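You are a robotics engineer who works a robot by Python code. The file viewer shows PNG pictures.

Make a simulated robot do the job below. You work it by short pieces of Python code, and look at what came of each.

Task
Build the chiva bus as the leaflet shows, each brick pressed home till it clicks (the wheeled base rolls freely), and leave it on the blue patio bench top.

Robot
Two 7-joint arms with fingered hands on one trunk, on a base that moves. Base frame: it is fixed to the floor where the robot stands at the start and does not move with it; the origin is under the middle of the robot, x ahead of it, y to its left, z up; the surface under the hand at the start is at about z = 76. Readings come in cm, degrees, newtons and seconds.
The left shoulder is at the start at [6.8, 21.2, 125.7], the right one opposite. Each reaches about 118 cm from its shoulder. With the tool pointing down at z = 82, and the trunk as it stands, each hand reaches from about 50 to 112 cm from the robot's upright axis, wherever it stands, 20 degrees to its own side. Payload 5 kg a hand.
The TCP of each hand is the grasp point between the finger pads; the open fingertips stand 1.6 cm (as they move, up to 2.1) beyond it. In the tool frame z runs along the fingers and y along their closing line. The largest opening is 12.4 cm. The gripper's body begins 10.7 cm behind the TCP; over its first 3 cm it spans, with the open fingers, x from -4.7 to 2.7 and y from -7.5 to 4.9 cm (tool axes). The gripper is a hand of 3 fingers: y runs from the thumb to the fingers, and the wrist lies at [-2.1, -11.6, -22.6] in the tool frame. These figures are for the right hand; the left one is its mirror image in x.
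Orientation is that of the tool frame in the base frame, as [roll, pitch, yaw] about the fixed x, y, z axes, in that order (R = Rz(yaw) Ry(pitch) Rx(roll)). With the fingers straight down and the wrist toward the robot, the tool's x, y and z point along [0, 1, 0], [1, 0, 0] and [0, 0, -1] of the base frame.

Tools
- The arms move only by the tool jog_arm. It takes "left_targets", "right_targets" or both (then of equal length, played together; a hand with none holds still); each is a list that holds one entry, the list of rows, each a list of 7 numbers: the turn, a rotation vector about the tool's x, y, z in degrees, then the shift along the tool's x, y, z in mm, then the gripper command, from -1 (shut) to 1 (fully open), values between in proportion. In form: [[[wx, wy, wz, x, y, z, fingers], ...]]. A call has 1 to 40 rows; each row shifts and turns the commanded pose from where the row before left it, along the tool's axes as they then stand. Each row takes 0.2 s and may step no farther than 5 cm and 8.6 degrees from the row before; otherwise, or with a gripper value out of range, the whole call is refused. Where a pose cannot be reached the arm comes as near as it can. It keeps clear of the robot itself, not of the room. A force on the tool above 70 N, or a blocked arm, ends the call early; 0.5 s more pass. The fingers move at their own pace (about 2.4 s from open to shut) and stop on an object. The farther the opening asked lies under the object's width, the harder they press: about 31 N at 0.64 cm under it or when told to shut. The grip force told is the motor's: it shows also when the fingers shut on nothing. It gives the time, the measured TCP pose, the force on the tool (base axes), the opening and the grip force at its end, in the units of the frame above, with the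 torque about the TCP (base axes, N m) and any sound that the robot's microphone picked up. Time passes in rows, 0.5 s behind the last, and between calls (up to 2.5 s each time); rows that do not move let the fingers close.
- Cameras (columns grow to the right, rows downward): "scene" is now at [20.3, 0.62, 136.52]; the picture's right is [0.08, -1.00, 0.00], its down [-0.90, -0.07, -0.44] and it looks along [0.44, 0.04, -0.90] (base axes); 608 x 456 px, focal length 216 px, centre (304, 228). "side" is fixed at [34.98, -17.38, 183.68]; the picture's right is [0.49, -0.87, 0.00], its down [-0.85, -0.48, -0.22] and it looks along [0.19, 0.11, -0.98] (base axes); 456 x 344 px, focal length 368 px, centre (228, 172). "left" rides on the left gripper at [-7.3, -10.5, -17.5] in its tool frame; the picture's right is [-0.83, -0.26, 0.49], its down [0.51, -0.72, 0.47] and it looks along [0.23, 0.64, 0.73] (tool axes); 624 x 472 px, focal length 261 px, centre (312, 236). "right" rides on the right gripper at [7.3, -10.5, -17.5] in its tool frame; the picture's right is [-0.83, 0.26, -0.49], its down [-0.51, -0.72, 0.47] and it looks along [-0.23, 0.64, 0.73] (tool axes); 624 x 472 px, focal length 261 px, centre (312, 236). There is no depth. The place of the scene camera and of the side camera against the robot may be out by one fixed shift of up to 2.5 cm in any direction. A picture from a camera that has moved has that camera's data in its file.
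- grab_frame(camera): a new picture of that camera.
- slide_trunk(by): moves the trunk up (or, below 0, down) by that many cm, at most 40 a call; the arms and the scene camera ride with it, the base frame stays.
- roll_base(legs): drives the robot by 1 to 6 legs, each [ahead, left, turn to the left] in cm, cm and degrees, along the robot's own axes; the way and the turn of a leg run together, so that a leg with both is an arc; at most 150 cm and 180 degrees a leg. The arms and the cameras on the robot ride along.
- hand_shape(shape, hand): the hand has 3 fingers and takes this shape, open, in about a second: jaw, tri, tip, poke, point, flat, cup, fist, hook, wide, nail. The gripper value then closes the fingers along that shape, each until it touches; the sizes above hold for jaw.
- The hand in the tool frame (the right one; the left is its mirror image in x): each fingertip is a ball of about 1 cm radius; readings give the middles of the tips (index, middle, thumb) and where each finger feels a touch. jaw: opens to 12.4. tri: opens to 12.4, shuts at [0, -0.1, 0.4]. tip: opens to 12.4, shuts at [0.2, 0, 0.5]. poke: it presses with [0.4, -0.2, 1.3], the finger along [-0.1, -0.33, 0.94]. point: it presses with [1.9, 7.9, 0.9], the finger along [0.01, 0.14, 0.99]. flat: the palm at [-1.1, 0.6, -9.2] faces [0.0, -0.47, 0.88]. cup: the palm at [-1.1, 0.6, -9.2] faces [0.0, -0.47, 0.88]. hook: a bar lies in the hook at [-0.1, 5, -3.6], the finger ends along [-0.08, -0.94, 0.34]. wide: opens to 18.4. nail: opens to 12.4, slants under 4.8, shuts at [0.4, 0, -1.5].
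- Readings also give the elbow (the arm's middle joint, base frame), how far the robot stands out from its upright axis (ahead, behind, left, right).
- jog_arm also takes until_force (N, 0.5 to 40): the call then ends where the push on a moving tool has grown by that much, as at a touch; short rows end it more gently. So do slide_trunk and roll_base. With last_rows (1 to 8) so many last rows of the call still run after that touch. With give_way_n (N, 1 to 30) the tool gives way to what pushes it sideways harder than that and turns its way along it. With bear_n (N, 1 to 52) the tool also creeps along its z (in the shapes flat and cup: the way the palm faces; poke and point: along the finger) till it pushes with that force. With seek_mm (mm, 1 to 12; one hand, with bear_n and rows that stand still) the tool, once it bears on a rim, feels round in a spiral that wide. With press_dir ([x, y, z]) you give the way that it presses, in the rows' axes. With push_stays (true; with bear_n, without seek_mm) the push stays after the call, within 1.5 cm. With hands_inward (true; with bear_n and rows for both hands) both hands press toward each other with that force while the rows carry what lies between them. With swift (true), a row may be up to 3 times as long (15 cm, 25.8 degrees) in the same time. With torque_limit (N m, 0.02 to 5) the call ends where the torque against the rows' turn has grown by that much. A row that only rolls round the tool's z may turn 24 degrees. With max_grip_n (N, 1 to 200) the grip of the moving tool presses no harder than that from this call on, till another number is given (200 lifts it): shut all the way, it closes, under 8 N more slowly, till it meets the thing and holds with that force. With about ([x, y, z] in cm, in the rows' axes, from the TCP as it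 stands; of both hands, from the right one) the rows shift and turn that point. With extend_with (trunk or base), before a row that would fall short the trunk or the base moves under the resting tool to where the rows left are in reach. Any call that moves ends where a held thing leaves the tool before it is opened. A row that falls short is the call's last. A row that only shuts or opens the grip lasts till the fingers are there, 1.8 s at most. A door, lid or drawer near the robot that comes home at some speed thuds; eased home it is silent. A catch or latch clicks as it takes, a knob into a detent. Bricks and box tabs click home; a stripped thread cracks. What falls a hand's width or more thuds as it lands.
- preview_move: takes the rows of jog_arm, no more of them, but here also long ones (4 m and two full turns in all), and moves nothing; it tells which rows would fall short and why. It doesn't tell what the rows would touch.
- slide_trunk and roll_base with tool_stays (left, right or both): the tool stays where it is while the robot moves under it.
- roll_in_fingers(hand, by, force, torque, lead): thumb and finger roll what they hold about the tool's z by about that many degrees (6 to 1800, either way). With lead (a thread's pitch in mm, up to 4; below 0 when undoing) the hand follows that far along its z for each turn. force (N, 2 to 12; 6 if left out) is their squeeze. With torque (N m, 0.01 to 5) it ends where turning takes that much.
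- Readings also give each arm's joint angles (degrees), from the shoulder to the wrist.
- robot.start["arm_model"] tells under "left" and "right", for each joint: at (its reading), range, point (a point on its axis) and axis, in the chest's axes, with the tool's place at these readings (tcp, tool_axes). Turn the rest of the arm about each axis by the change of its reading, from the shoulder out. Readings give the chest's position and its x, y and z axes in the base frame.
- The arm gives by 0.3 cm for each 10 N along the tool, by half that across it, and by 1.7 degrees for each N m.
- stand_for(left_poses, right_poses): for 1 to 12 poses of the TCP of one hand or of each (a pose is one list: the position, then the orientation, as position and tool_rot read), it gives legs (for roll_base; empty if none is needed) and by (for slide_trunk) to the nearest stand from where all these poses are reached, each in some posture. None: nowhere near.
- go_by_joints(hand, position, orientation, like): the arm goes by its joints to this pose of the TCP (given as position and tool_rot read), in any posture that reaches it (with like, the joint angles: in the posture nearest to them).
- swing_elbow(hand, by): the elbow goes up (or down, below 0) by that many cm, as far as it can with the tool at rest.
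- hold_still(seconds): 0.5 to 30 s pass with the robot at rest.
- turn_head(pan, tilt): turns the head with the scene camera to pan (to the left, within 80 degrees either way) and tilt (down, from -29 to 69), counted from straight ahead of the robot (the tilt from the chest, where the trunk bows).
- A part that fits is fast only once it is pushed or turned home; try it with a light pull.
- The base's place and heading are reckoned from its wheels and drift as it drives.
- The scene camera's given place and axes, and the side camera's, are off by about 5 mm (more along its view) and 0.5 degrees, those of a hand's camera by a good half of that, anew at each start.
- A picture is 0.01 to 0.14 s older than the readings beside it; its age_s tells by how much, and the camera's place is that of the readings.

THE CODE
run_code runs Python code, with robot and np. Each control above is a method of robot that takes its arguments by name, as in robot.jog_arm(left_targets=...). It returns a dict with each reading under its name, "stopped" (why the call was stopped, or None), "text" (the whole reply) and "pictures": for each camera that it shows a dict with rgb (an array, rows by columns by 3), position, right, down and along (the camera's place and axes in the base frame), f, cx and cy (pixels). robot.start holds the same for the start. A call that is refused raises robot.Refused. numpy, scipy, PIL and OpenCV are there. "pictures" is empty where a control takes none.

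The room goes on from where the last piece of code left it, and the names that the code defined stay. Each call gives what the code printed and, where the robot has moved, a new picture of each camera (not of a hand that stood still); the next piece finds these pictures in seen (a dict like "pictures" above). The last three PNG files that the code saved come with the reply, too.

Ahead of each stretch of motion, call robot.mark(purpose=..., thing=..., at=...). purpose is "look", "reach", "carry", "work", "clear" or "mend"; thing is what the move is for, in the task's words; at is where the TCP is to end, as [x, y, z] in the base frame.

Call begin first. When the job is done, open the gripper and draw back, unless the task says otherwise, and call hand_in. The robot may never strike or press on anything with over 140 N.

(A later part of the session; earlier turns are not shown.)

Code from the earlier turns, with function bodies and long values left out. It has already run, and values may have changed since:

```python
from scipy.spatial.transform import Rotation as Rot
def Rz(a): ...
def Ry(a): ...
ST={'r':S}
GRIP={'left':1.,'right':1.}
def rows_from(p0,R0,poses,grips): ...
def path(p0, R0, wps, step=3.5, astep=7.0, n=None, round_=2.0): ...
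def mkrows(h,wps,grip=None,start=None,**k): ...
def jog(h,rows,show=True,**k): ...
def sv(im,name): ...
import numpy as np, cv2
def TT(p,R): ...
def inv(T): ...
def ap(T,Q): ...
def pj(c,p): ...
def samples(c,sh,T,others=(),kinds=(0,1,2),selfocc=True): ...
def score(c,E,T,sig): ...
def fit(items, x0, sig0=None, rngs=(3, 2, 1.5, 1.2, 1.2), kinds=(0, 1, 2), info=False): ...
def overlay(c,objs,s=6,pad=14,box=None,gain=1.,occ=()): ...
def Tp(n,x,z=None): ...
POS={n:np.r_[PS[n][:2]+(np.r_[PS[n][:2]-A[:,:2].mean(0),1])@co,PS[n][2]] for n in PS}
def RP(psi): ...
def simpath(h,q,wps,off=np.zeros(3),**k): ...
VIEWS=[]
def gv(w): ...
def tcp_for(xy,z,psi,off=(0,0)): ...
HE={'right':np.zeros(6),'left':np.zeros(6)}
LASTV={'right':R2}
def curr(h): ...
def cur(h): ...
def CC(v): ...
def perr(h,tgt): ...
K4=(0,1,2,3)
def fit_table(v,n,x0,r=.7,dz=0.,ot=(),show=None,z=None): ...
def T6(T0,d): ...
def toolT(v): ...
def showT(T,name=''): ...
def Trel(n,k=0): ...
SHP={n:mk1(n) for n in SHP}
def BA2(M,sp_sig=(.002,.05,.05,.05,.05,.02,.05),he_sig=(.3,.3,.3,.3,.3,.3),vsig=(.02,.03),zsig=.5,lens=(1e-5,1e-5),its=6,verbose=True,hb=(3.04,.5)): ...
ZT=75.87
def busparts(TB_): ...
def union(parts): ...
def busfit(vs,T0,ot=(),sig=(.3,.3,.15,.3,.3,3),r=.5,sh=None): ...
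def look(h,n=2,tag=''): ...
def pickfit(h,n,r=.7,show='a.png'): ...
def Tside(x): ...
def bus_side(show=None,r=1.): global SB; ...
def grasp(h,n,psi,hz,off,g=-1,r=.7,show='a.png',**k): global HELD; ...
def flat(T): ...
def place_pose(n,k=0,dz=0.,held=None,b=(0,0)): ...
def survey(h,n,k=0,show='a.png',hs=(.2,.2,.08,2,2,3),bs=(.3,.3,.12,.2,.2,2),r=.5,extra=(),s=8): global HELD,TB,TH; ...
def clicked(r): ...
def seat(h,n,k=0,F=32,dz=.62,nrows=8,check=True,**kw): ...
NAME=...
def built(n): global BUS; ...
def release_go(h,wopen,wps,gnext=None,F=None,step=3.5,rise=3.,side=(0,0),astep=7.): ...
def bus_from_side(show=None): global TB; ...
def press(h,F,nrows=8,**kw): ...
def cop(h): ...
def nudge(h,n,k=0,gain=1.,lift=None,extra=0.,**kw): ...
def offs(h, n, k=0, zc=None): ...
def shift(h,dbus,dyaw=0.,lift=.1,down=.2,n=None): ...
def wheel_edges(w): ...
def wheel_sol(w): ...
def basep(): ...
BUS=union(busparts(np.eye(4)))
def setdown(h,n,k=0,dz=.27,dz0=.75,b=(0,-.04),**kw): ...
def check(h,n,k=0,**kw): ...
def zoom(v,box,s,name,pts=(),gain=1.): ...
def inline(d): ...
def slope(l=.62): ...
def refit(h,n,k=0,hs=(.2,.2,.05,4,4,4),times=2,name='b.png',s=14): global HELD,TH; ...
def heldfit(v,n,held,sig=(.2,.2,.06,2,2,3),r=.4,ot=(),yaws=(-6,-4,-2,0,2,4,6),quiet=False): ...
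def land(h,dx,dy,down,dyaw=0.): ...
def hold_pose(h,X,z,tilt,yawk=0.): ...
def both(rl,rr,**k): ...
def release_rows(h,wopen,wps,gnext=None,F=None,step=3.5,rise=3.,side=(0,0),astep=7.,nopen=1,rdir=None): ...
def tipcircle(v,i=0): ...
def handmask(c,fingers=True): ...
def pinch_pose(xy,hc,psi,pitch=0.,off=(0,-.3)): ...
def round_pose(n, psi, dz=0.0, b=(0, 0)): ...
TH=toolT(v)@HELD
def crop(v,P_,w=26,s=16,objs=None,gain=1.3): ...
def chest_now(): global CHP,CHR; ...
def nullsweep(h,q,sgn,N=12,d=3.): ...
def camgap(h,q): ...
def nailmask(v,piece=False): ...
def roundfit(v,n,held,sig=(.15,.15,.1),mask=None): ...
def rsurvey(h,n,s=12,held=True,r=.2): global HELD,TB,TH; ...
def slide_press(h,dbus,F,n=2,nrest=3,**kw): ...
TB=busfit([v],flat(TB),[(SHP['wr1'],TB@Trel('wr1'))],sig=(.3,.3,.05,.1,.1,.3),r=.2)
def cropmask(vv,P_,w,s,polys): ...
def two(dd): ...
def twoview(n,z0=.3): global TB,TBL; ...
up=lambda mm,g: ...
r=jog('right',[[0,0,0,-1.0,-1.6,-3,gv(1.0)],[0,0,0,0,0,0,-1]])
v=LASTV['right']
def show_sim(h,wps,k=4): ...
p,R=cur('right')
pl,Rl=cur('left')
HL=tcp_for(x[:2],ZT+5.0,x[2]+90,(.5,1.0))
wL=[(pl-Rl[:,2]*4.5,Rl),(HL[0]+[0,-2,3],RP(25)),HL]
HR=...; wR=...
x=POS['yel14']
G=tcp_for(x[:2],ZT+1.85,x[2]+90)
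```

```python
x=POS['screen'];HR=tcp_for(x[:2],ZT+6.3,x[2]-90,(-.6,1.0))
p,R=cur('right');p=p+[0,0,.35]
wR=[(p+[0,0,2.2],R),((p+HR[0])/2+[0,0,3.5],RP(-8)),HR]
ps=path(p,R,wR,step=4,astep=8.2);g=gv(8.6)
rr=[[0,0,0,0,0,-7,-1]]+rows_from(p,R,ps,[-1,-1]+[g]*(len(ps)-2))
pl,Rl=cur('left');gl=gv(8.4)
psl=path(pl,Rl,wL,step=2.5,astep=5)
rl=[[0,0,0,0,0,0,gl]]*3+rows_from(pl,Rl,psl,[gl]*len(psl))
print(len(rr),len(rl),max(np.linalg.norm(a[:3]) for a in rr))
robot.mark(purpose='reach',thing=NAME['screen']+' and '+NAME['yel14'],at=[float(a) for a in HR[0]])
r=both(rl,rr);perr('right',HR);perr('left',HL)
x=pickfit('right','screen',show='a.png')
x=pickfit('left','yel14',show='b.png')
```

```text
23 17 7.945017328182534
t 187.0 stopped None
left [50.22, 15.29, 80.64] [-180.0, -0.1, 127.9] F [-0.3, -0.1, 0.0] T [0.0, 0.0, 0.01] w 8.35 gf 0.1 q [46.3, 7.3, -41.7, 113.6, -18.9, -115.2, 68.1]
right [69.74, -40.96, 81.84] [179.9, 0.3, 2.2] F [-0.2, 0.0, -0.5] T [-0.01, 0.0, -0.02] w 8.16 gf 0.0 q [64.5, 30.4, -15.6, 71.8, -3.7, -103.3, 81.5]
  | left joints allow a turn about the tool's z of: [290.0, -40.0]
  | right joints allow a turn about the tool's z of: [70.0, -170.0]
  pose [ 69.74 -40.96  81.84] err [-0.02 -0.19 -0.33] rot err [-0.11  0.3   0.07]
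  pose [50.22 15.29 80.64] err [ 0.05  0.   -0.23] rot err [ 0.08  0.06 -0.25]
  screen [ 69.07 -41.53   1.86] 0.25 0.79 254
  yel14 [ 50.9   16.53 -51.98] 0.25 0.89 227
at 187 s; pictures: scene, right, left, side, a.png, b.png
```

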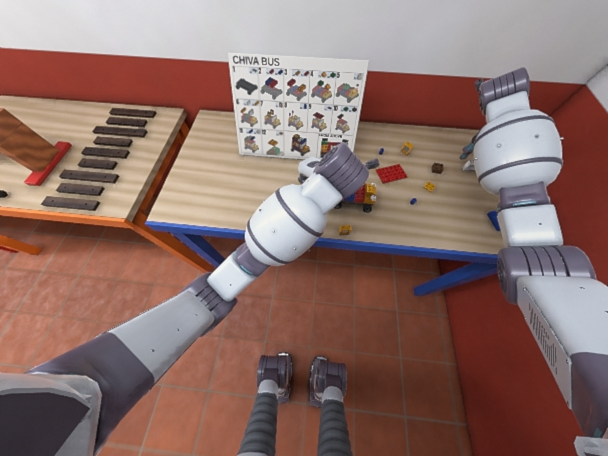

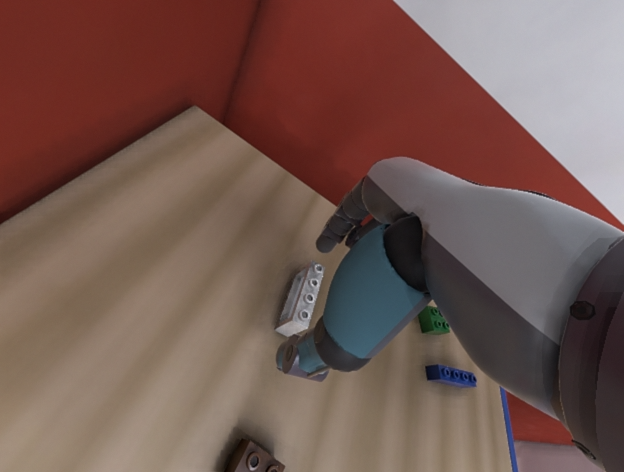

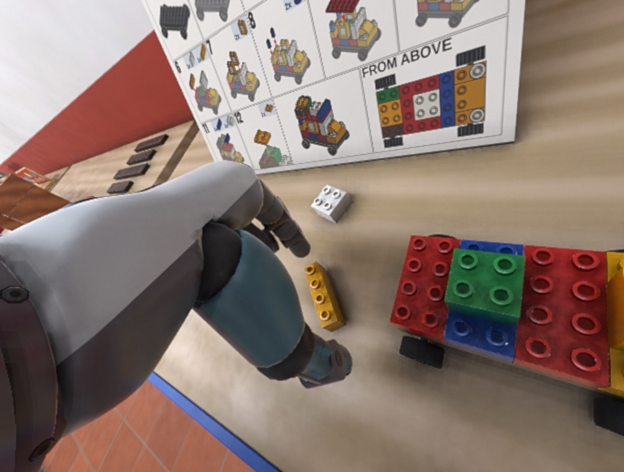

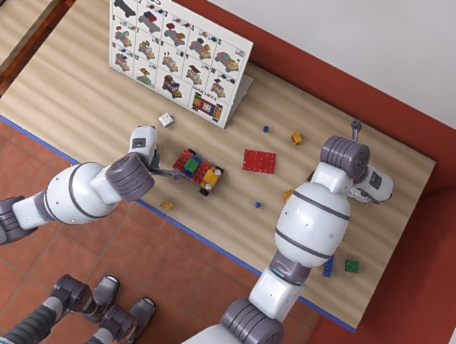

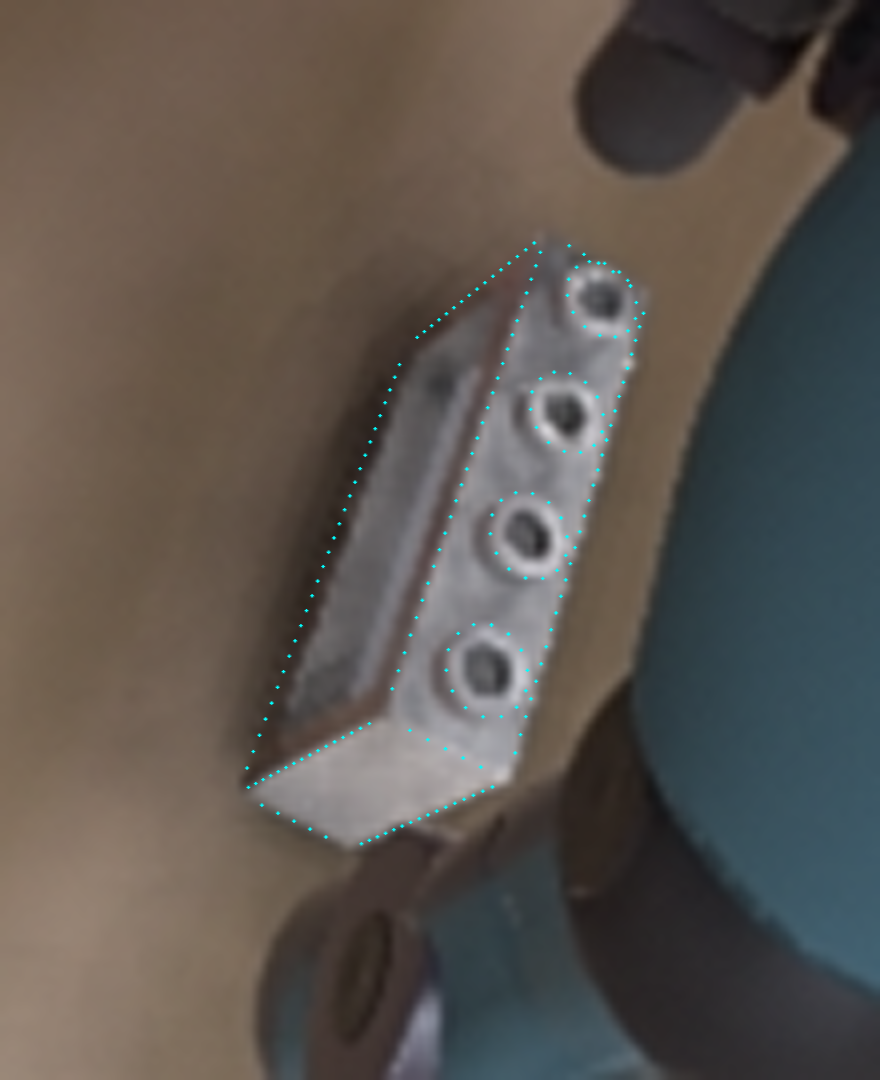

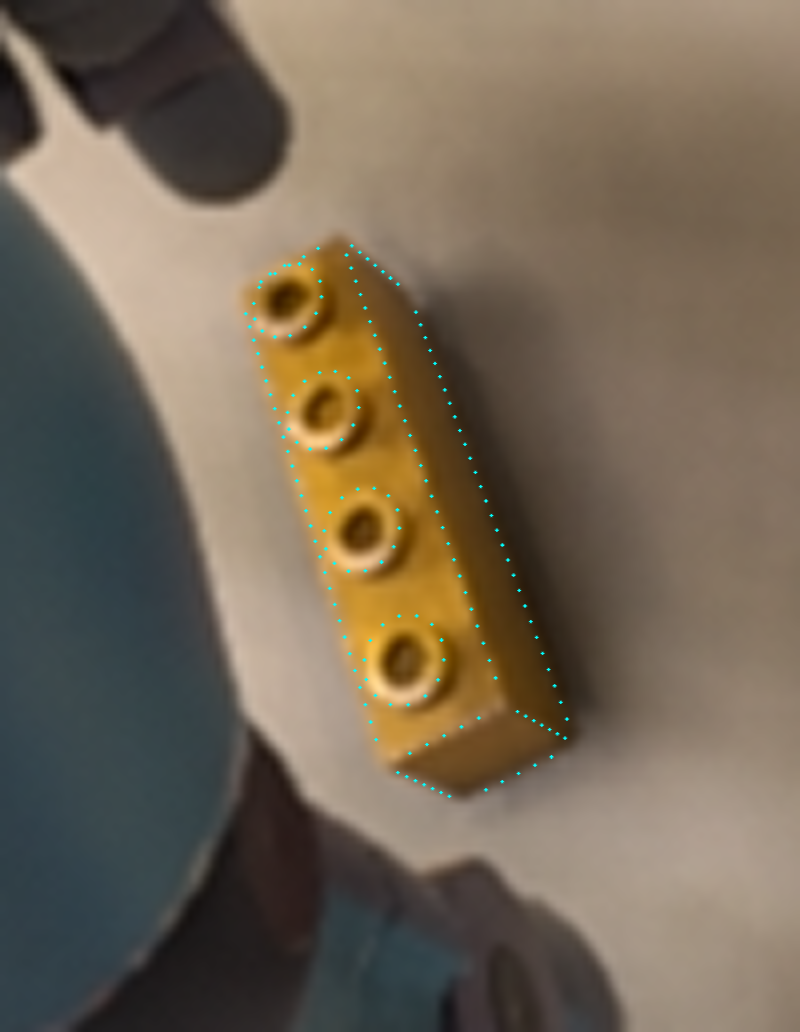

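```python
def tipview(h,off=(0,0,0),R_=.88,w=16,s=20):
    v=LASTV[h];c=CC(v);t=v['tips'][0]+np.array(off);P=ap(toolT(v),t);q=pj(c,P);box=(int(q[0]-w),int(q[1]-w),int(q[0]+w),int(q[1]+w))
    im=zoom(v,box,s,None,gain=1.5);u=P-c['position'];u/=np.linalg.norm(u);a=np.cross(u,[0,0,1]);a/=np.linalg.norm(a);b=np.cross(u,a)
    for an in np.arange(0,6.28,.25):
        k=pj(c,P+R_*(a*np.cos(an)+b*np.sin(an)));cv2.circle(im,(int((k[0]-box[0])*s),int((k[1]-box[1])*s)),2,(0,255,0),-1)
    return im
print(ST['r']['right_fingertips'],ST['r']['left_fingertips'])
sv(np.hstack([tipview('right',(-.08,-.17,.17)),tipview('left')]),'a.png')
print(HE)
```

```text
[[0.07, 5.22, 0.4], [-1.29, -0.37, -5.76], [0.03, -5.38, 0.29]] [[-0.01, 5.2, 0.52], [1.31, -0.39, -5.74], [0.04, -5.34, 0.26]]
{'right': array([-0.15, -0.2 , -0.04,  0.19,  0.02,  0.1 ]), 'left': array([ 0.2 ,  0.13, -0.08,  0.  ,  0.  ,  0.  ])}
at 187 s; pictures: a.png
```

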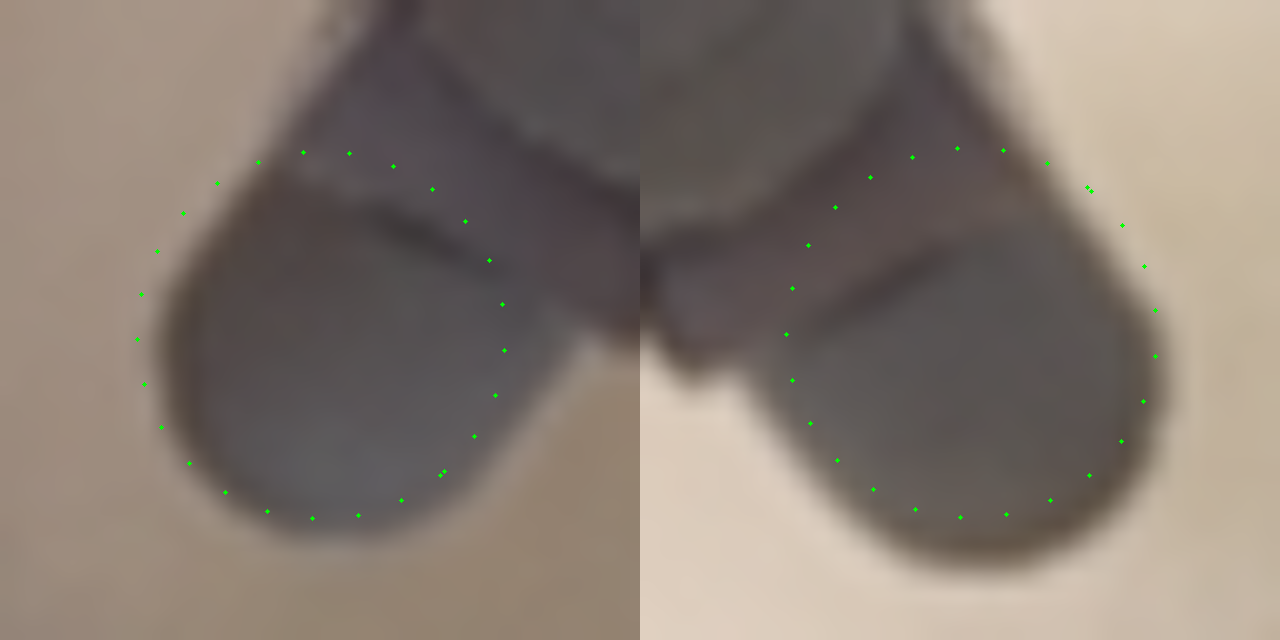

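```python
xs,xy=POS['screen'],POS['yel14']
GR=tcp_for(xs[:2],ZT+2.35,xs[2]-90,(-.03,-.25));GL=tcp_for(xy[:2],ZT+1.95,xy[2]+90,(0.03,-.25))
robot.mark(purpose='reach',thing=NAME['screen']+' and '+NAME['yel14'],at=[float(a) for a in GR[0]])
def desc(h,G,N=4):
    p,R=cur(h);e=G[0]-p;ps=[]
    for fl,fz in {4:((.6,.2),(1,.5),(1,.82),(1,1)),3:((.8,.3),(1,.75),(1,1))}[N]: ps.append((p+e*[fl,fl,fz],G[1]))
    return rows_from(p,R,ps,[GRIP[h]]*N)
rr=desc('right',GR)+[[0,0,0,0,0,0,-1]];rl=desc('left',GL)+[[0,0,0,0,0,0,-1]]
r=both(rl,rr,max_grip_n=20);perr('right',GR);perr('left',GL);print(r['right_fingertips'],r['left_fingertips'])
HH={}
for h,n,nm in (('right','screen','a.png'),('left','yel14','b.png')):
    v=look(h,tag=n+' grip');v['mask']=handmask(v,False);x=fit_table(v,n,POS[n],r=.5,show=nm);HH[h]=inv(toolT(v))@Tp(n,x);showT(HH[h],'in hand')
```

```text
t 189.9 stopped None
left [51.16, 16.84, 77.98] [-179.6, 0.4, 128.4] F [-1.0, -0.4, 0.0] T [0.0, 0.01, 0.0] w 5.62 gf 20.4 q [44.5, 8.4, -40.2, 111.6, -18.4, -111.0, 69.1]
right [69.19, -41.67, 78.31] [179.8, -0.2, 1.8] F [0.1, -0.5, -0.6] T [0.01, 0.0, -0.01] w 6.1 gf 19.9 q [62.2, 30.1, -14.9, 70.2, -4.2, -99.8, 83.1]
  | left_touch: [[0.01, 3.21, 0.5], -, [-0.01, -3.24, 0.45]]
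  | right_touch: [[0.04, 3.14, -0.33], -, [0.04, -3.23, -0.39]]
  | left joints allow a turn about the tool's z of: [280.0, -40.0]
  | right joints allow a turn about the tool's z of: [60.0, -170.0]
  pose [ 69.19 -41.67  78.31] err [0.08 0.11 0.09] rot err [-0.19 -0.21 -0.06]
  pose [51.16 16.84 77.98] err [0.04 0.18 0.16] rot err [-0.56  0.07  0.38]
[[0.1, 3.86, -0.39], [-1.27, -0.49, -6.82], [0.14, -3.89, -0.47]] [[0.1, 3.86, 0.49], [1.27, -0.39, -6.51], [-0.05, -3.88, 0.41]]
  screen [ 68.71 -41.92   3.39] 0.31 0.63 126
  in hand [-0.48  0.2   2.4 ] rot [-179.85   -0.16   -1.47]
  yel14 [ 51.12  16.85 -52.22] 0.26 0.87 133
  in hand [ 0.09 -0.01  2.18] rot [-179.66   -0.29 -179.35]
at 190 s; pictures: scene, right, left, side, a.png, b.png
```

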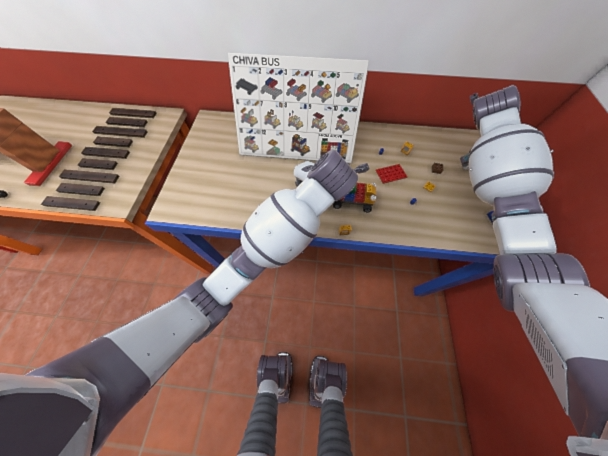

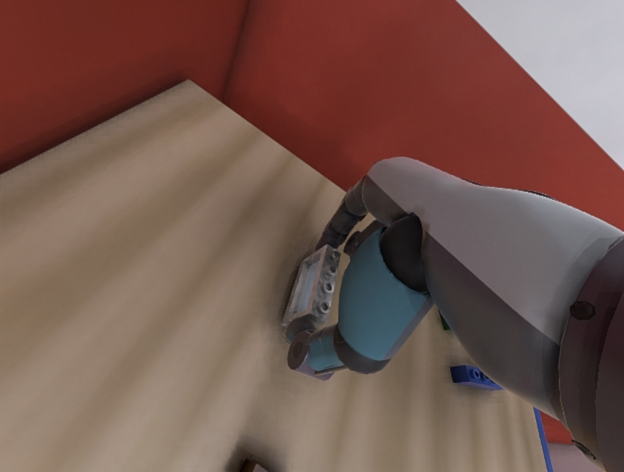

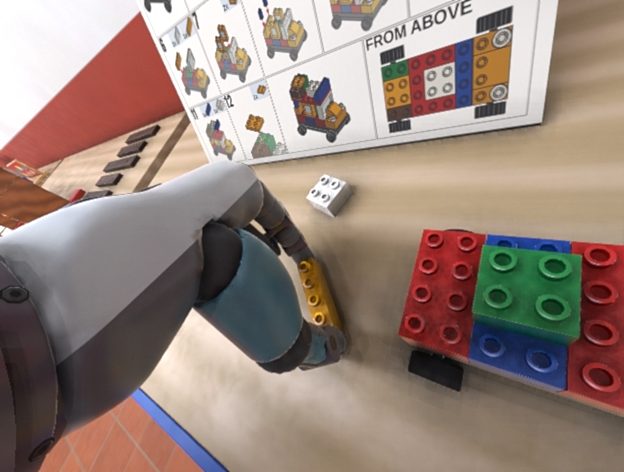

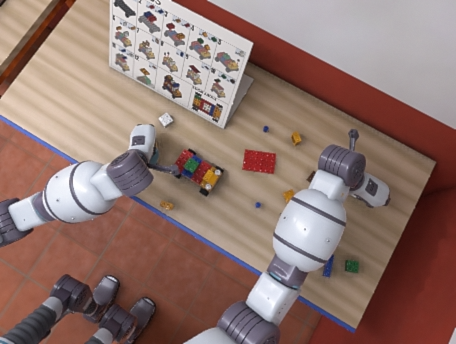

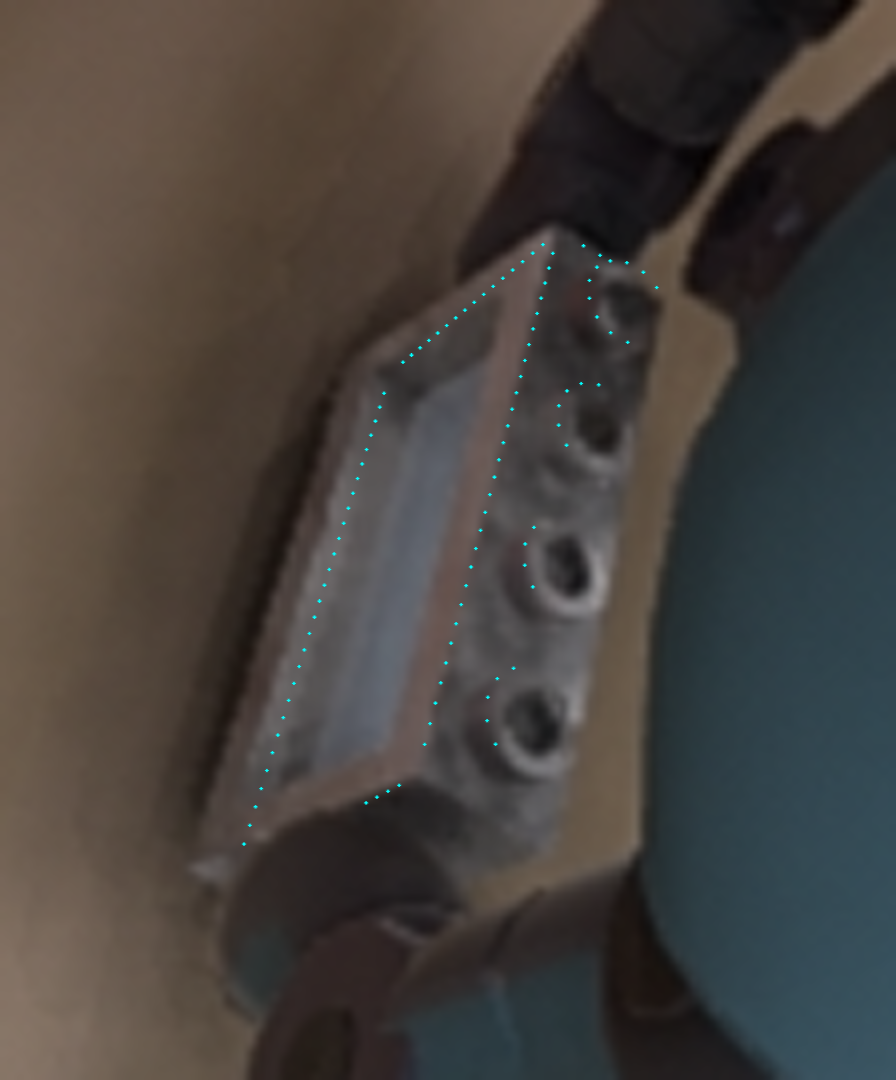

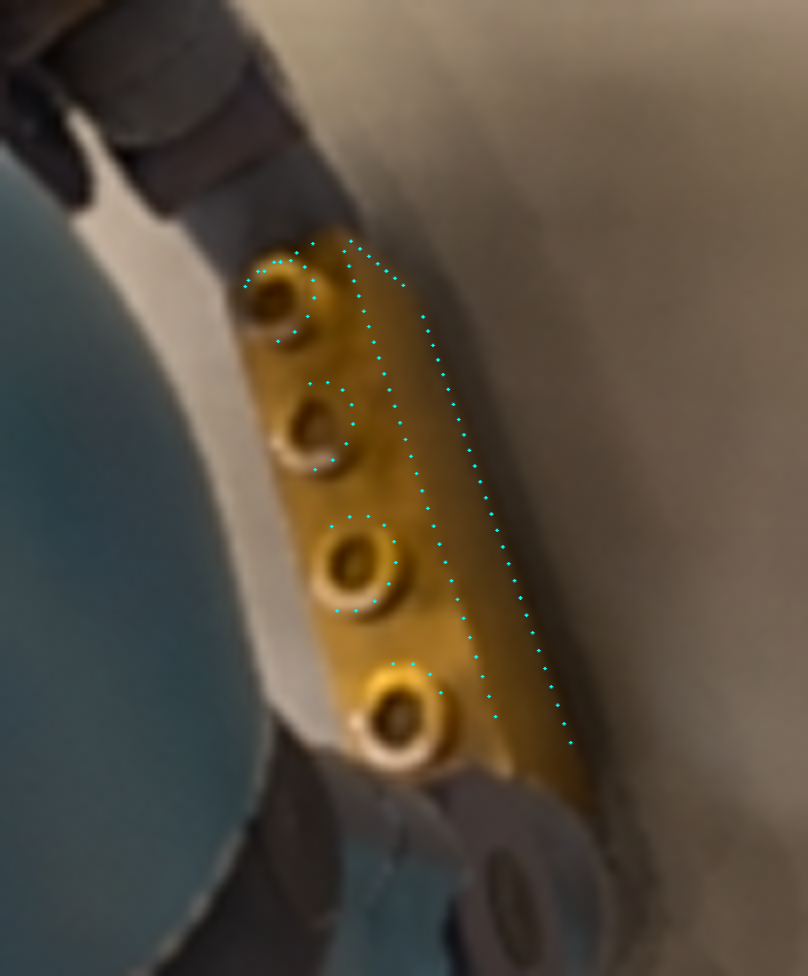

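```python
v=LASTV['right']
def polymask(Ps,shape=(472,624)):
    m=np.zeros(shape,np.uint8)
    for P in Ps: cv2.fillPoly(m,[np.round(np.array(P,float)*8).astype(np.int32)],1,shift=3)
    return m
sv(zoom(v,(265,225,355,365),8,None,gain=1.6),'b.png')
def multifit(v,n,held,mask,sig=(.3,.3,.3,6,6,4),starts=None,rngs=(2.5,2,1.5,1.2,1.2,1.2)):
    m=v['mask'];v['mask']=mask;c=CC(v);T0=toolT(v)@held;sh=SHP[n];res=[]
    for d0 in starts:
        T1=T6(T0,np.array(d0,float))
        d,st=fit(lambda d:[(c,sh,T6(T1,d),())],np.zeros(6),sig,rngs=rngs,kinds=K4);T=T6(T1,d)
        res.append((score(c,samples(c,sh,T,(),K4),T,1.0),T,st))
    res.sort(key=lambda a:-a[0]);v['mask']=m
    for s_,T,st in res[:3]: showT(inv(toolT(v))@T,'s %.1f rms %.2f inl %.2f'%(s_,st['rms'],st['inl']))
    return res[0][1]
M=polymask([[(285,336),(290,325),(300,317),(310,316),(318,324),(322,331),(338,325),(340,290),(346,270),(360,250),(420,240),(420,380),(280,380)]])
h0=TT([0,-.25,2.3],HH['right'][:3,:3]@Rz(-1.5))
T=multifit(v,'screen',h0,M,starts=[[dx,0,dz,0,a,0] for dx in(-.2,0,.2) for dz in(0,.3) for a in(-8,-4,0,4)])
sv(crop(v,ap(T,[0,0,2]),w=60,s=7,objs=[(SHP['screen'],T)],gain=1.6),'a.png')
```

```text
s 4.0 rms 0.24 inl 0.90 [ 0.21 -0.21  1.96] rot [-178.35    6.76   -0.85]
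  s 3.9 rms 0.29 inl 0.75 [ 0.05 -0.02  2.11] rot [-179.62    5.37   -1.69]
  s 3.8 rms 0.27 inl 0.79 [-0.15 -0.08  2.17] rot [-178.29    2.88   -0.72]
at 190 s; pictures: b.png, a.png
```

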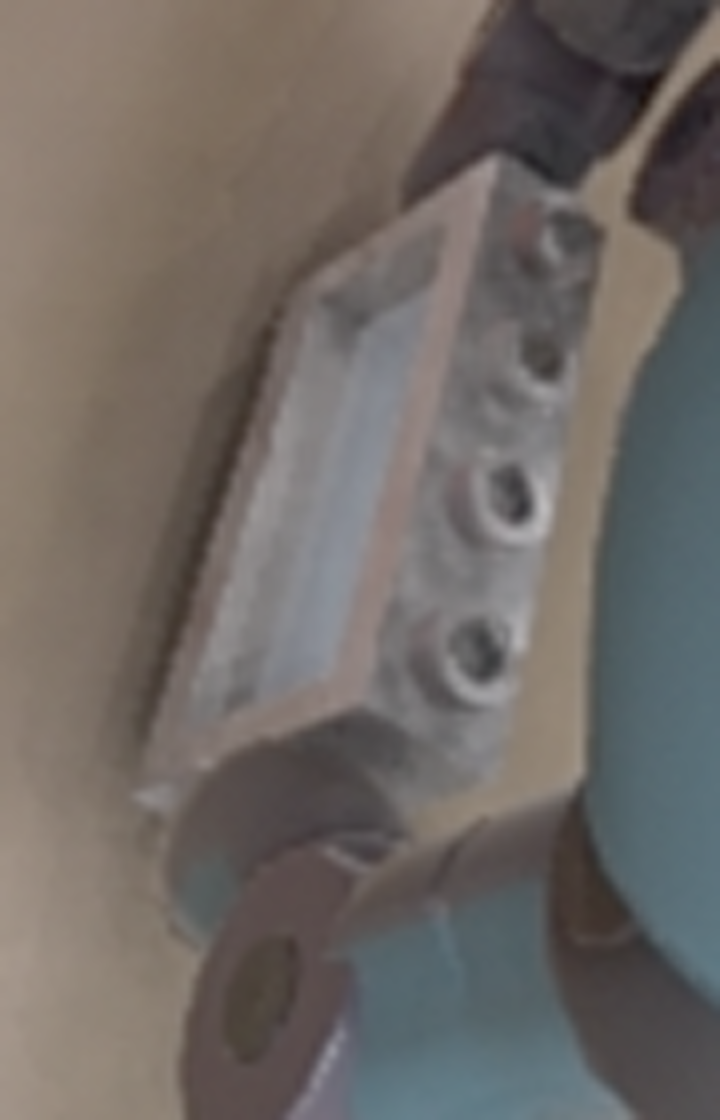

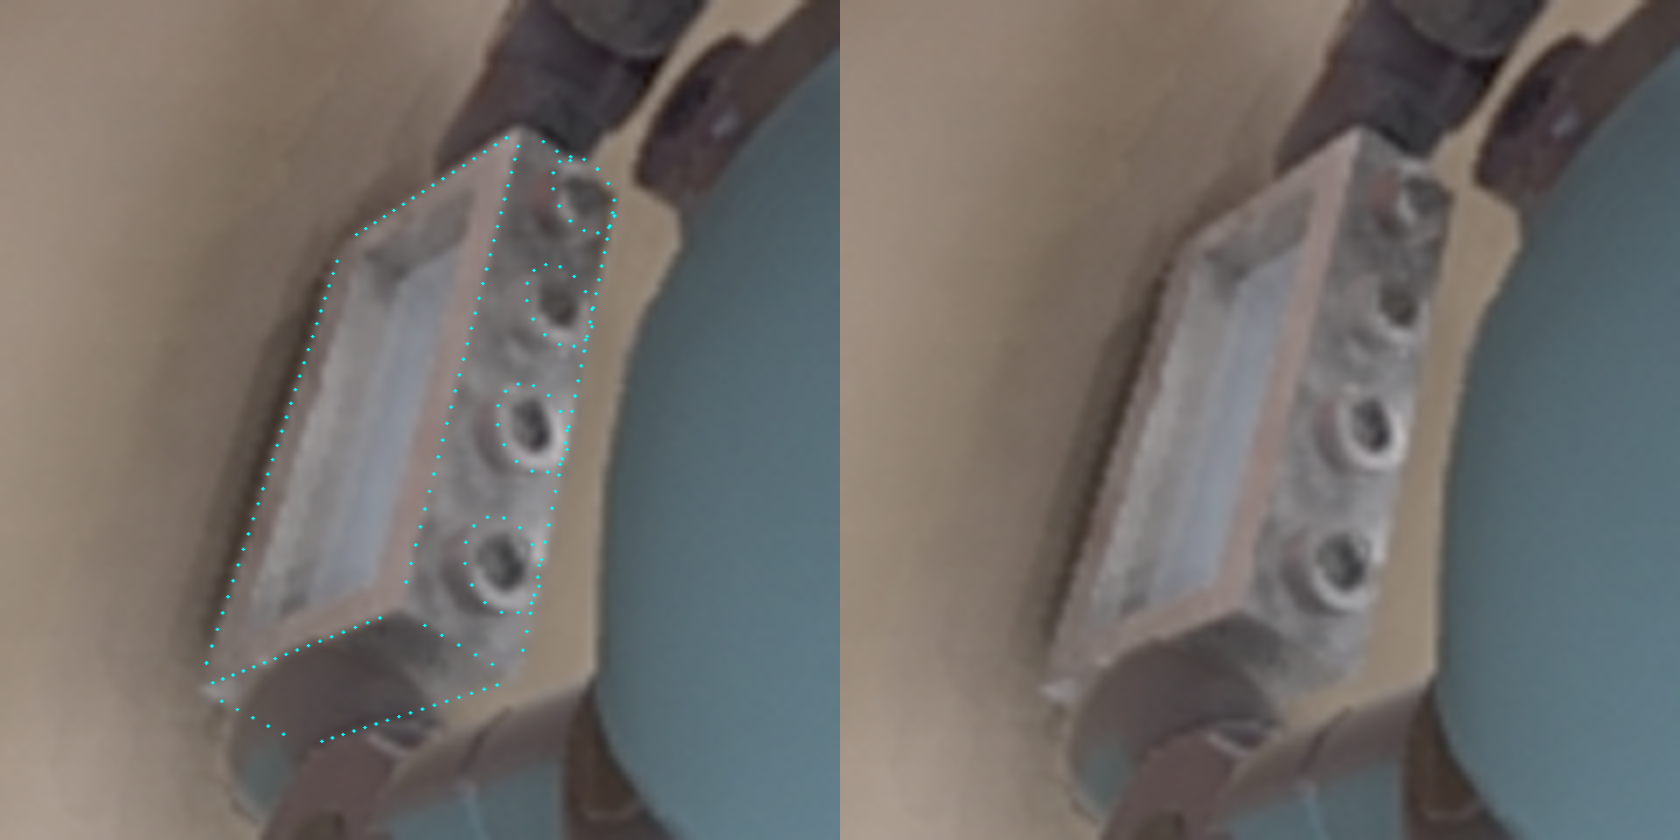

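```python
HH['right']=inv(toolT(v))@T;HELD=HH['right']
showT(TB,'TB');TBk=TB.copy();bus_from_side('c.png');TB=TBk
TBL=busfit([LASTV['left']],flat(TB),r=.6);showT(TBL,'left view')
H=place_pose('screen',180,dz=1.2,b=(-.55,0));print(H[0],Rot.from_matrix(H[1]).as_euler('xyz',degrees=True))
p,R=cur('right')
wR=[(p+[0,0,3.5],R),((p+H[0])/2+[0,-2,6.5],RP(-45)),(H[0]+[0,-2.5,3.4],H[1]),(H[0]+[0,0,2.4],H[1]),H]
pl,Rl=cur('left');WL=(np.array([51.3,20.5,85.]),RP(-3))
wL=[(pl+[0,0,3],Rl),WL]
rr=mkrows('right',wR,step=3.5);rl=mkrows('left',wL,step=2,astep=5)
n=len(rr);rl=rl+[[0,0,0,0,0,0,-1]]*(n-len(rl));print(len(rr))
print(robot.preview_move(left_targets=[rl],right_targets=[rr])['text'])
show_sim('right',wR,8);show_sim('left',wL,8);
```

```text
TB [52.17  1.91 79.13] rot [  0.02   0.09 -92.58]
  side bus [ 51.39   2.31 -93.13] 0.31 0.66
  bus by side cam [51.65  1.26 78.99] rot [  0.     0.   -92.83]
  fit6 d [-0.04 -0.01  0.16  0.11  0.01 -0.57] 0.36 0.56 939 sd [0.01 0.01 0.02 0.14 0.1  0.07]
  left view [52.02  2.27 79.29] rot [ -0.01   0.11 -93.14]
[52.24  0.07 84.23] [178.22   6.64  86.37]
16
every row is in reach
left fingertips at the last pose, as now bent (base frame): [[55.0, 20.1, 84.4], [50.9, 21.6, 91.4], [47.4, 20.6, 84.4]]
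right fingertips at the last pose, as now bent (base frame): [[56.2, 0.1, 84.9], [51.7, -0.3, 91.3], [48.5, 0.6, 84.8]]
[  63.   30.  -15.   71.   -4. -101.   82.] 0.0 elb [ 23.  -30.2  94.7] wr [ 66.6 -30.1 102.2] 6.6
[  52.   35.  -18.  105.    7. -104.   65.] 0.0 elb [ 15.7 -33.6  91.8] wr [ 53.4 -18.2 109.3] 8.5
[  50.   36.  -30.  123.   12. -100.   49.] 0.0 elb [ 14.2 -33.1  90.7] wr [ 42.6  -5.1 109.9] 9.5
[ 49.  32. -38. 124.   9. -97.  45.] 0.0 elb [ 14.5 -30.4  88.9] wr [ 40.    1.3 106.5] 9.6
[  45.    8.  -40.  113.  -18. -113.   68.] 0.0 elb [13.7 40.1 81.9] wr [ 40.9  11.4 101.9] 8.8
[  47.   20.  -36.  123.    5. -100.   44.] 0.0 elb [14.6 50.2 84.6] wr [ 39.6  21.2 106.9] 9.8
[ 48.  23. -35. 124.  10. -97.  39.] 0.0 elb [14.7 52.1 85.3] wr [ 39.8  23.2 107.6] 10.0
at 190 s; pictures: scene, side, c.png
```

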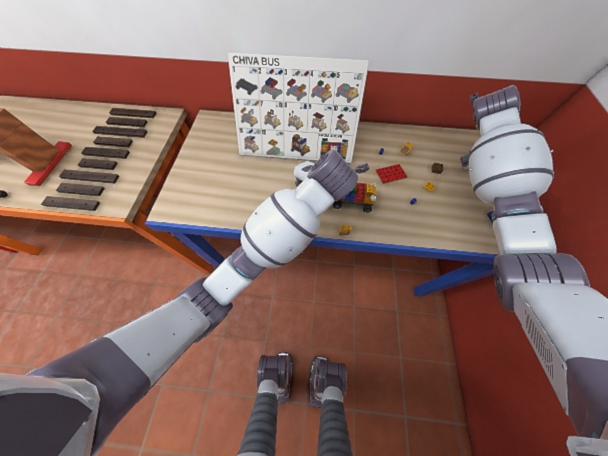

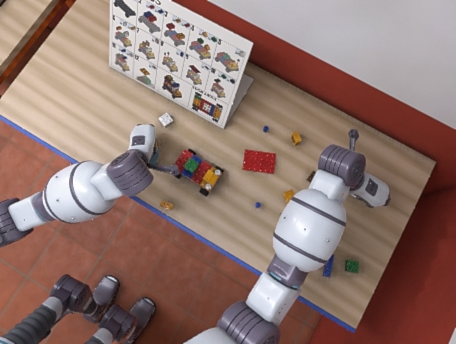

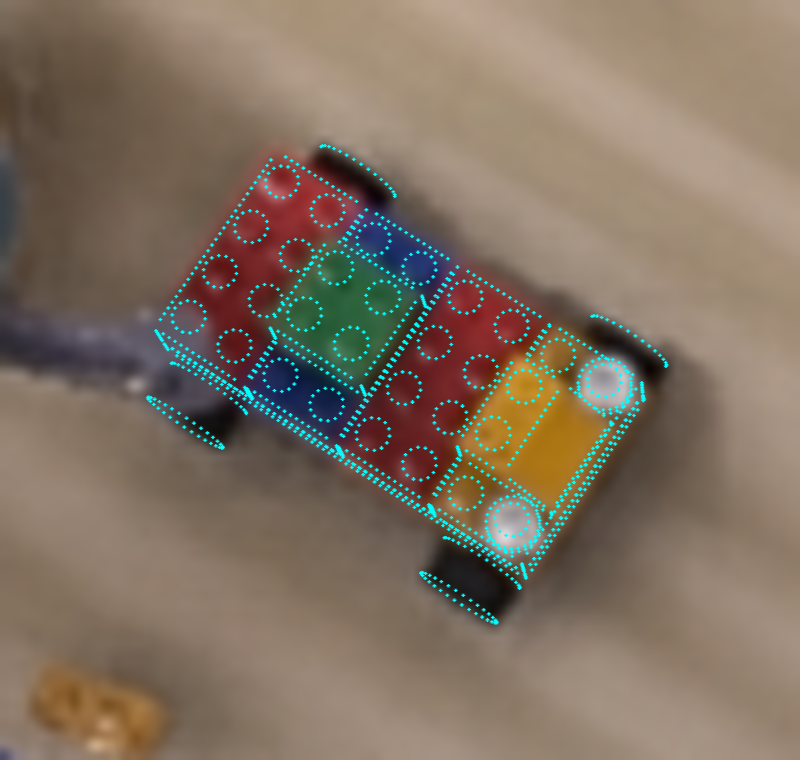

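```python
TB=flat(TB);TB[2,3]=79.03;H=place_pose('screen',180,dz=1.25,b=(-.6,0))
wR=[(p+[0,0,3.5],R),((p+H[0])/2+[0,-2,6.5],RP(-45)),(H[0]+[0,-2.5,3.4],H[1]),(H[0]+[0,0,2.4],H[1]),H]
WL=(np.array([51.5,22.5,85.]),RP(-3));wL=[(pl+[0,0,3],Rl),WL]
ps=path(p,R,wR[:-1],step=3.5)+path(*wR[-2],[H],n=3)
rr=rows_from(p,R,ps,[-1]*len(ps));rl=mkrows('left',wL,step=2,astep=5)
robot.mark(purpose='carry',thing=NAME['screen'],at=[float(a) for a in H[0]])
r=both(rl,rr);perr('right',H);print(r['right_fingertips'],r['left_fingertips'])
MS=M.copy()
def survey2(h,n,k,mask,hs=(.15,.15,.1,2,3,2),bs=(.3,.3,.12,.2,.2,2),r=.5,s=7,w=70,nl=3,starts=([0]*6,),zc=None):
    global TB,HELD,TH
    v=look(h,n=nl,tag=n+' over');TH=multifit(v,n,HELD,mask,sig=hs,starts=starts,rngs=(2,1.5,1.5,1.2,1.2,1.2));HELD=inv(toolT(v))@TH
    v['mask']=cv2.dilate(np.maximum(v['mask'],mask),np.ones((3,3),np.uint8))
    TB=busfit([v],flat(TB),[(SHP[n],TH)],sig=bs,r=r);showT(TB,'bus')
    showT(inv(TB@Trel(n,k))@TH,'piece vs seat (piece axes)')
    sv(crop(v,ap(TH,[0,0,.5]),w=w,s=s,objs=[(BUS,TB),(SHP[n],TH)],gain=1.3),'a.png')
    return offs(h,n,k,zc)
d,yaw=survey2('right','screen',180,MS,starts=[[0,0,0,0,a,0] for a in(-3,0,3)],s=6)
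```

```text
t 194.0 stopped None
left [51.51, 22.38, 84.88] [179.6, -0.1, 87.0] F [-0.4, 0.2, -0.7] T [0.03, -0.01, 0.02] w 5.61 gf 19.7 q [47.0, 24.6, -34.1, 123.8, 11.7, -95.3, 39.0]
right [52.42, 0.19, 84.31] [178.6, 6.6, 85.9] F [-0.1, 0.4, -0.6] T [0.0, -0.03, -0.02] w 6.06 gf 20.1 q [50.0, 32.1, -38.0, 123.5, 9.9, -97.6, 45.5]
  | left_touch: [[0.0, 3.24, 0.51], -, [0.03, -3.27, 0.43]]
  | right_touch: [[0.14, 3.19, -0.49], -, [0.14, -3.16, -0.53]]
  | left joints allow a turn about the tool's z of: [240.0, -50.0]
  | right joints allow a turn about the tool's z of: [30.0, -250.0]
  pose [52.42  0.19 84.31] err [0.18 0.06 0.13] rot err [ 0.16  0.35 -0.52]
[[0.05, 3.83, -0.44], [-1.31, -0.26, -7.05], [0.11, -4.0, -0.6]] [[0.1, 3.86, 0.49], [1.28, -0.34, -7.11], [-0.05, -3.88, 0.41]]
  s 5.1 rms 0.28 inl 0.83 [ 0.21 -0.23  1.93] rot [-178.49    7.22   -0.79]
  s 4.6 rms 0.30 inl 0.68 [ 0.21 -0.2   1.93] rot [179.34   7.47  -1.73]
  s 4.3 rms 0.27 inl 0.66 [ 0.21 -0.17  1.94] rot [-176.43    7.47    0.5 ]
  fit6 d [ 0.    0.03 -0.05  0.05 -0.01 -0.45] 0.3 0.85 1110 sd [0.01 0.01 0.03 0.14 0.13 0.1 ]
  bus [52.    2.08 78.98] rot [  0.     0.05 -93.03]
  piece vs seat (piece axes) [ 0.51 -0.32  1.5 ] rot [ 0.31 -0.53  0.12]
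  offset [-0.51  0.32  1.5 ] yaw 0.12
at 194 s; pictures: scene, right, left, side, a.png
```

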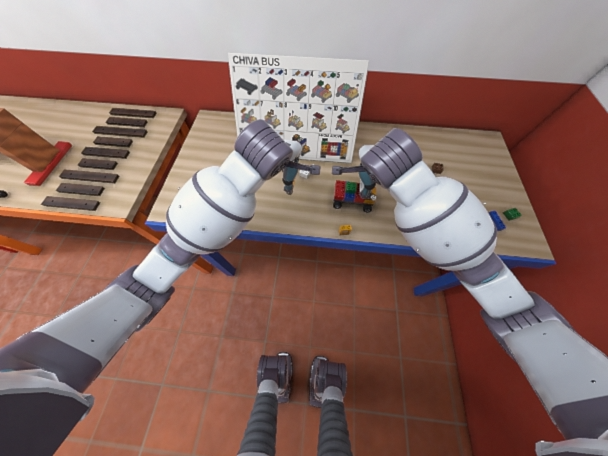

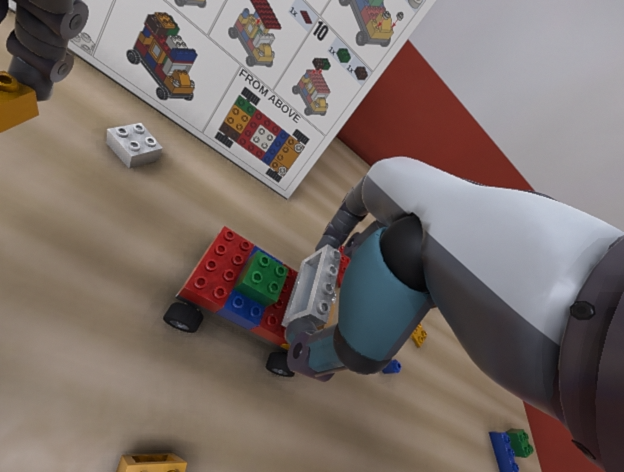

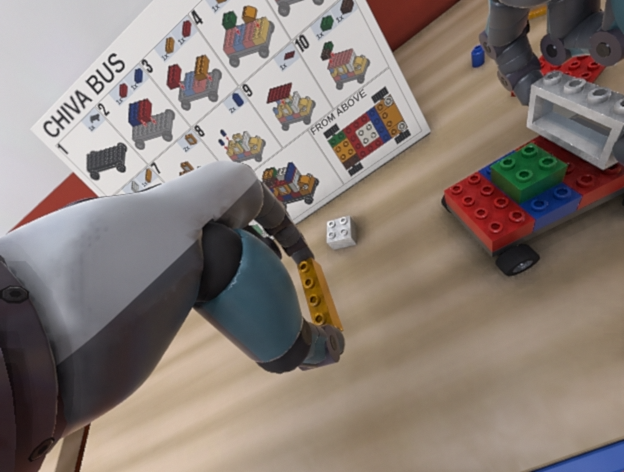

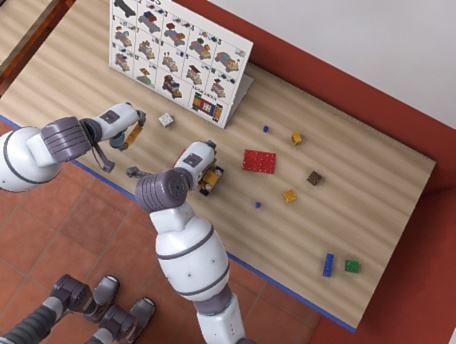

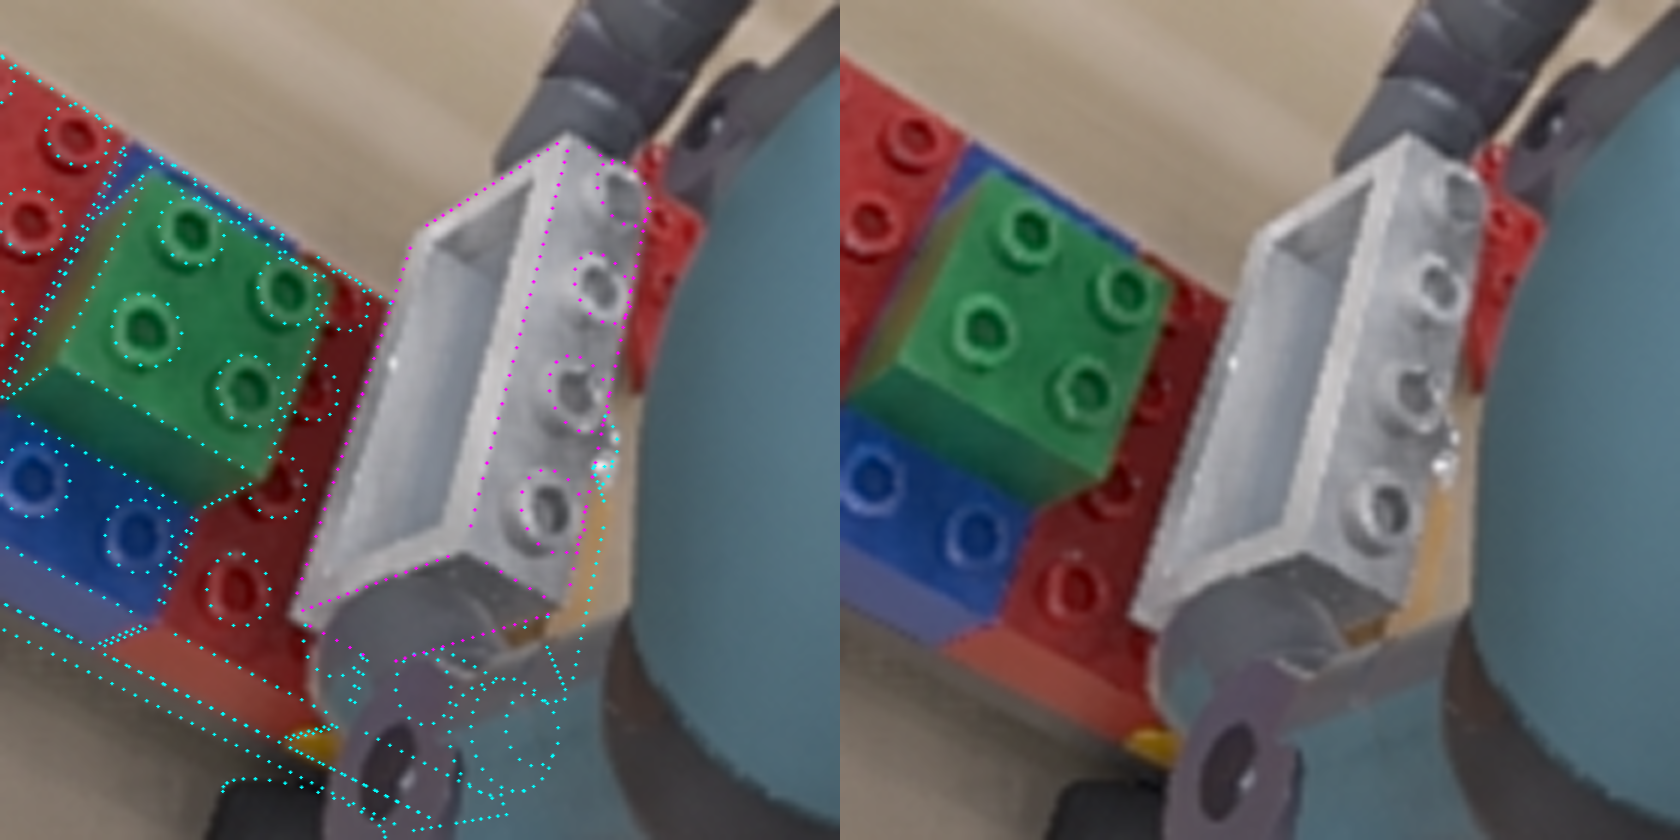

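```python
def stereo(n,k,h,maskh,vo=None,TBo=None,r=.5,s=7,w=55,sig=(.3,.3,.3,3,3,2),masko=None,name='b.png'):
    # piece pose relative to the bus from both hand cameras; the bus is fitted in each view by itself
    global TBL
    o='left' if h=='right' else 'right';v=LASTV[h];vo=vo or look(o,n=3,tag=n+' other')
    if masko is not None: vo['mask']=np.maximum(vo['mask'],masko)
    rel=inv(TB@Trel(n,k))@TH;T0=flat(TB) if TBo is None else TBo
    To=busfit([vo],T0,[(SHP[n],T0@Trel(n,k)@rel)],sig=(.3,.3,.2,.5,.5,2),r=r);TBL=To;showT(To,'bus in other view')
    m=v['mask'];v['mask']=maskh;c,co=CC(v),CC(vo)
    f=lambda d:[(c,SHP[n],TB@Trel(n,k)@T6(rel,d),()),(co,SHP[n],To@Trel(n,k)@T6(rel,d),[(BUS,To)])]
    d,st=fit(f,np.zeros(6),sig,rngs=(2.5,2,1.5,1.5,1.2,1.2,1.2),kinds=K4);v['mask']=m
    r2=T6(rel,d);print('  stereo',d,st);showT(Trel(n,k)@r2@inv(Trel(n,k))@Trel(n,0) if False else r2,'vs seat (piece axes)')
    o_=f(d)
    sv(np.vstack([crop(v,ap(o_[0][2],[0,0,SHP[n].dim[2]/2]),w=w,s=s,objs=[(BUS,TB),(SHP[n],o_[0][2])]),crop2(vo,ap(o_[1][2],[0,0,0]),w=w,s=s,objs=[(BUS,To),(SHP[n],o_[1][2])])]),name)
    return r2
def crop2(v,P_,w,s,objs):
    q=pj(CC(v),P_);x0=int(np.clip(q[0]-w,0,624-2*w));y0=int(np.clip(q[1]-w,0,472-2*w));box=(x0,y0,x0+2*w,y0+2*w);m=v['mask'];v['mask']=None
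    a=overlay(CC(v),objs,s,box=box,gain=1.3);v['mask']=m
    return np.hstack([a,zoom(v,box,s,None,gain=1.3)])
rel=stereo('screen',180,'right',MS)
```

```text
fit6 d [-0.12  0.1   0.2   0.03  0.07  0.03] 0.28 0.83 1080 sd [0.01 0.01 0.03 0.18 0.15 0.11]
  bus in other view [52.02  2.32 79.18] rot [ -0.07   0.02 -92.99]
  stereo [ 0.02  0.02  0.03 -0.02 -0.07  0.07] {'rms': 0.29, 'n': 425, 'inl': 0.8, 'sd': array([0.03, 0.04, 0.04, 0.3 , 0.25, 0.24])}
  vs seat (piece axes) [ 0.53 -0.3   1.53] rot [ 0.29 -0.6   0.19]
at 194 s; pictures: b.png
```

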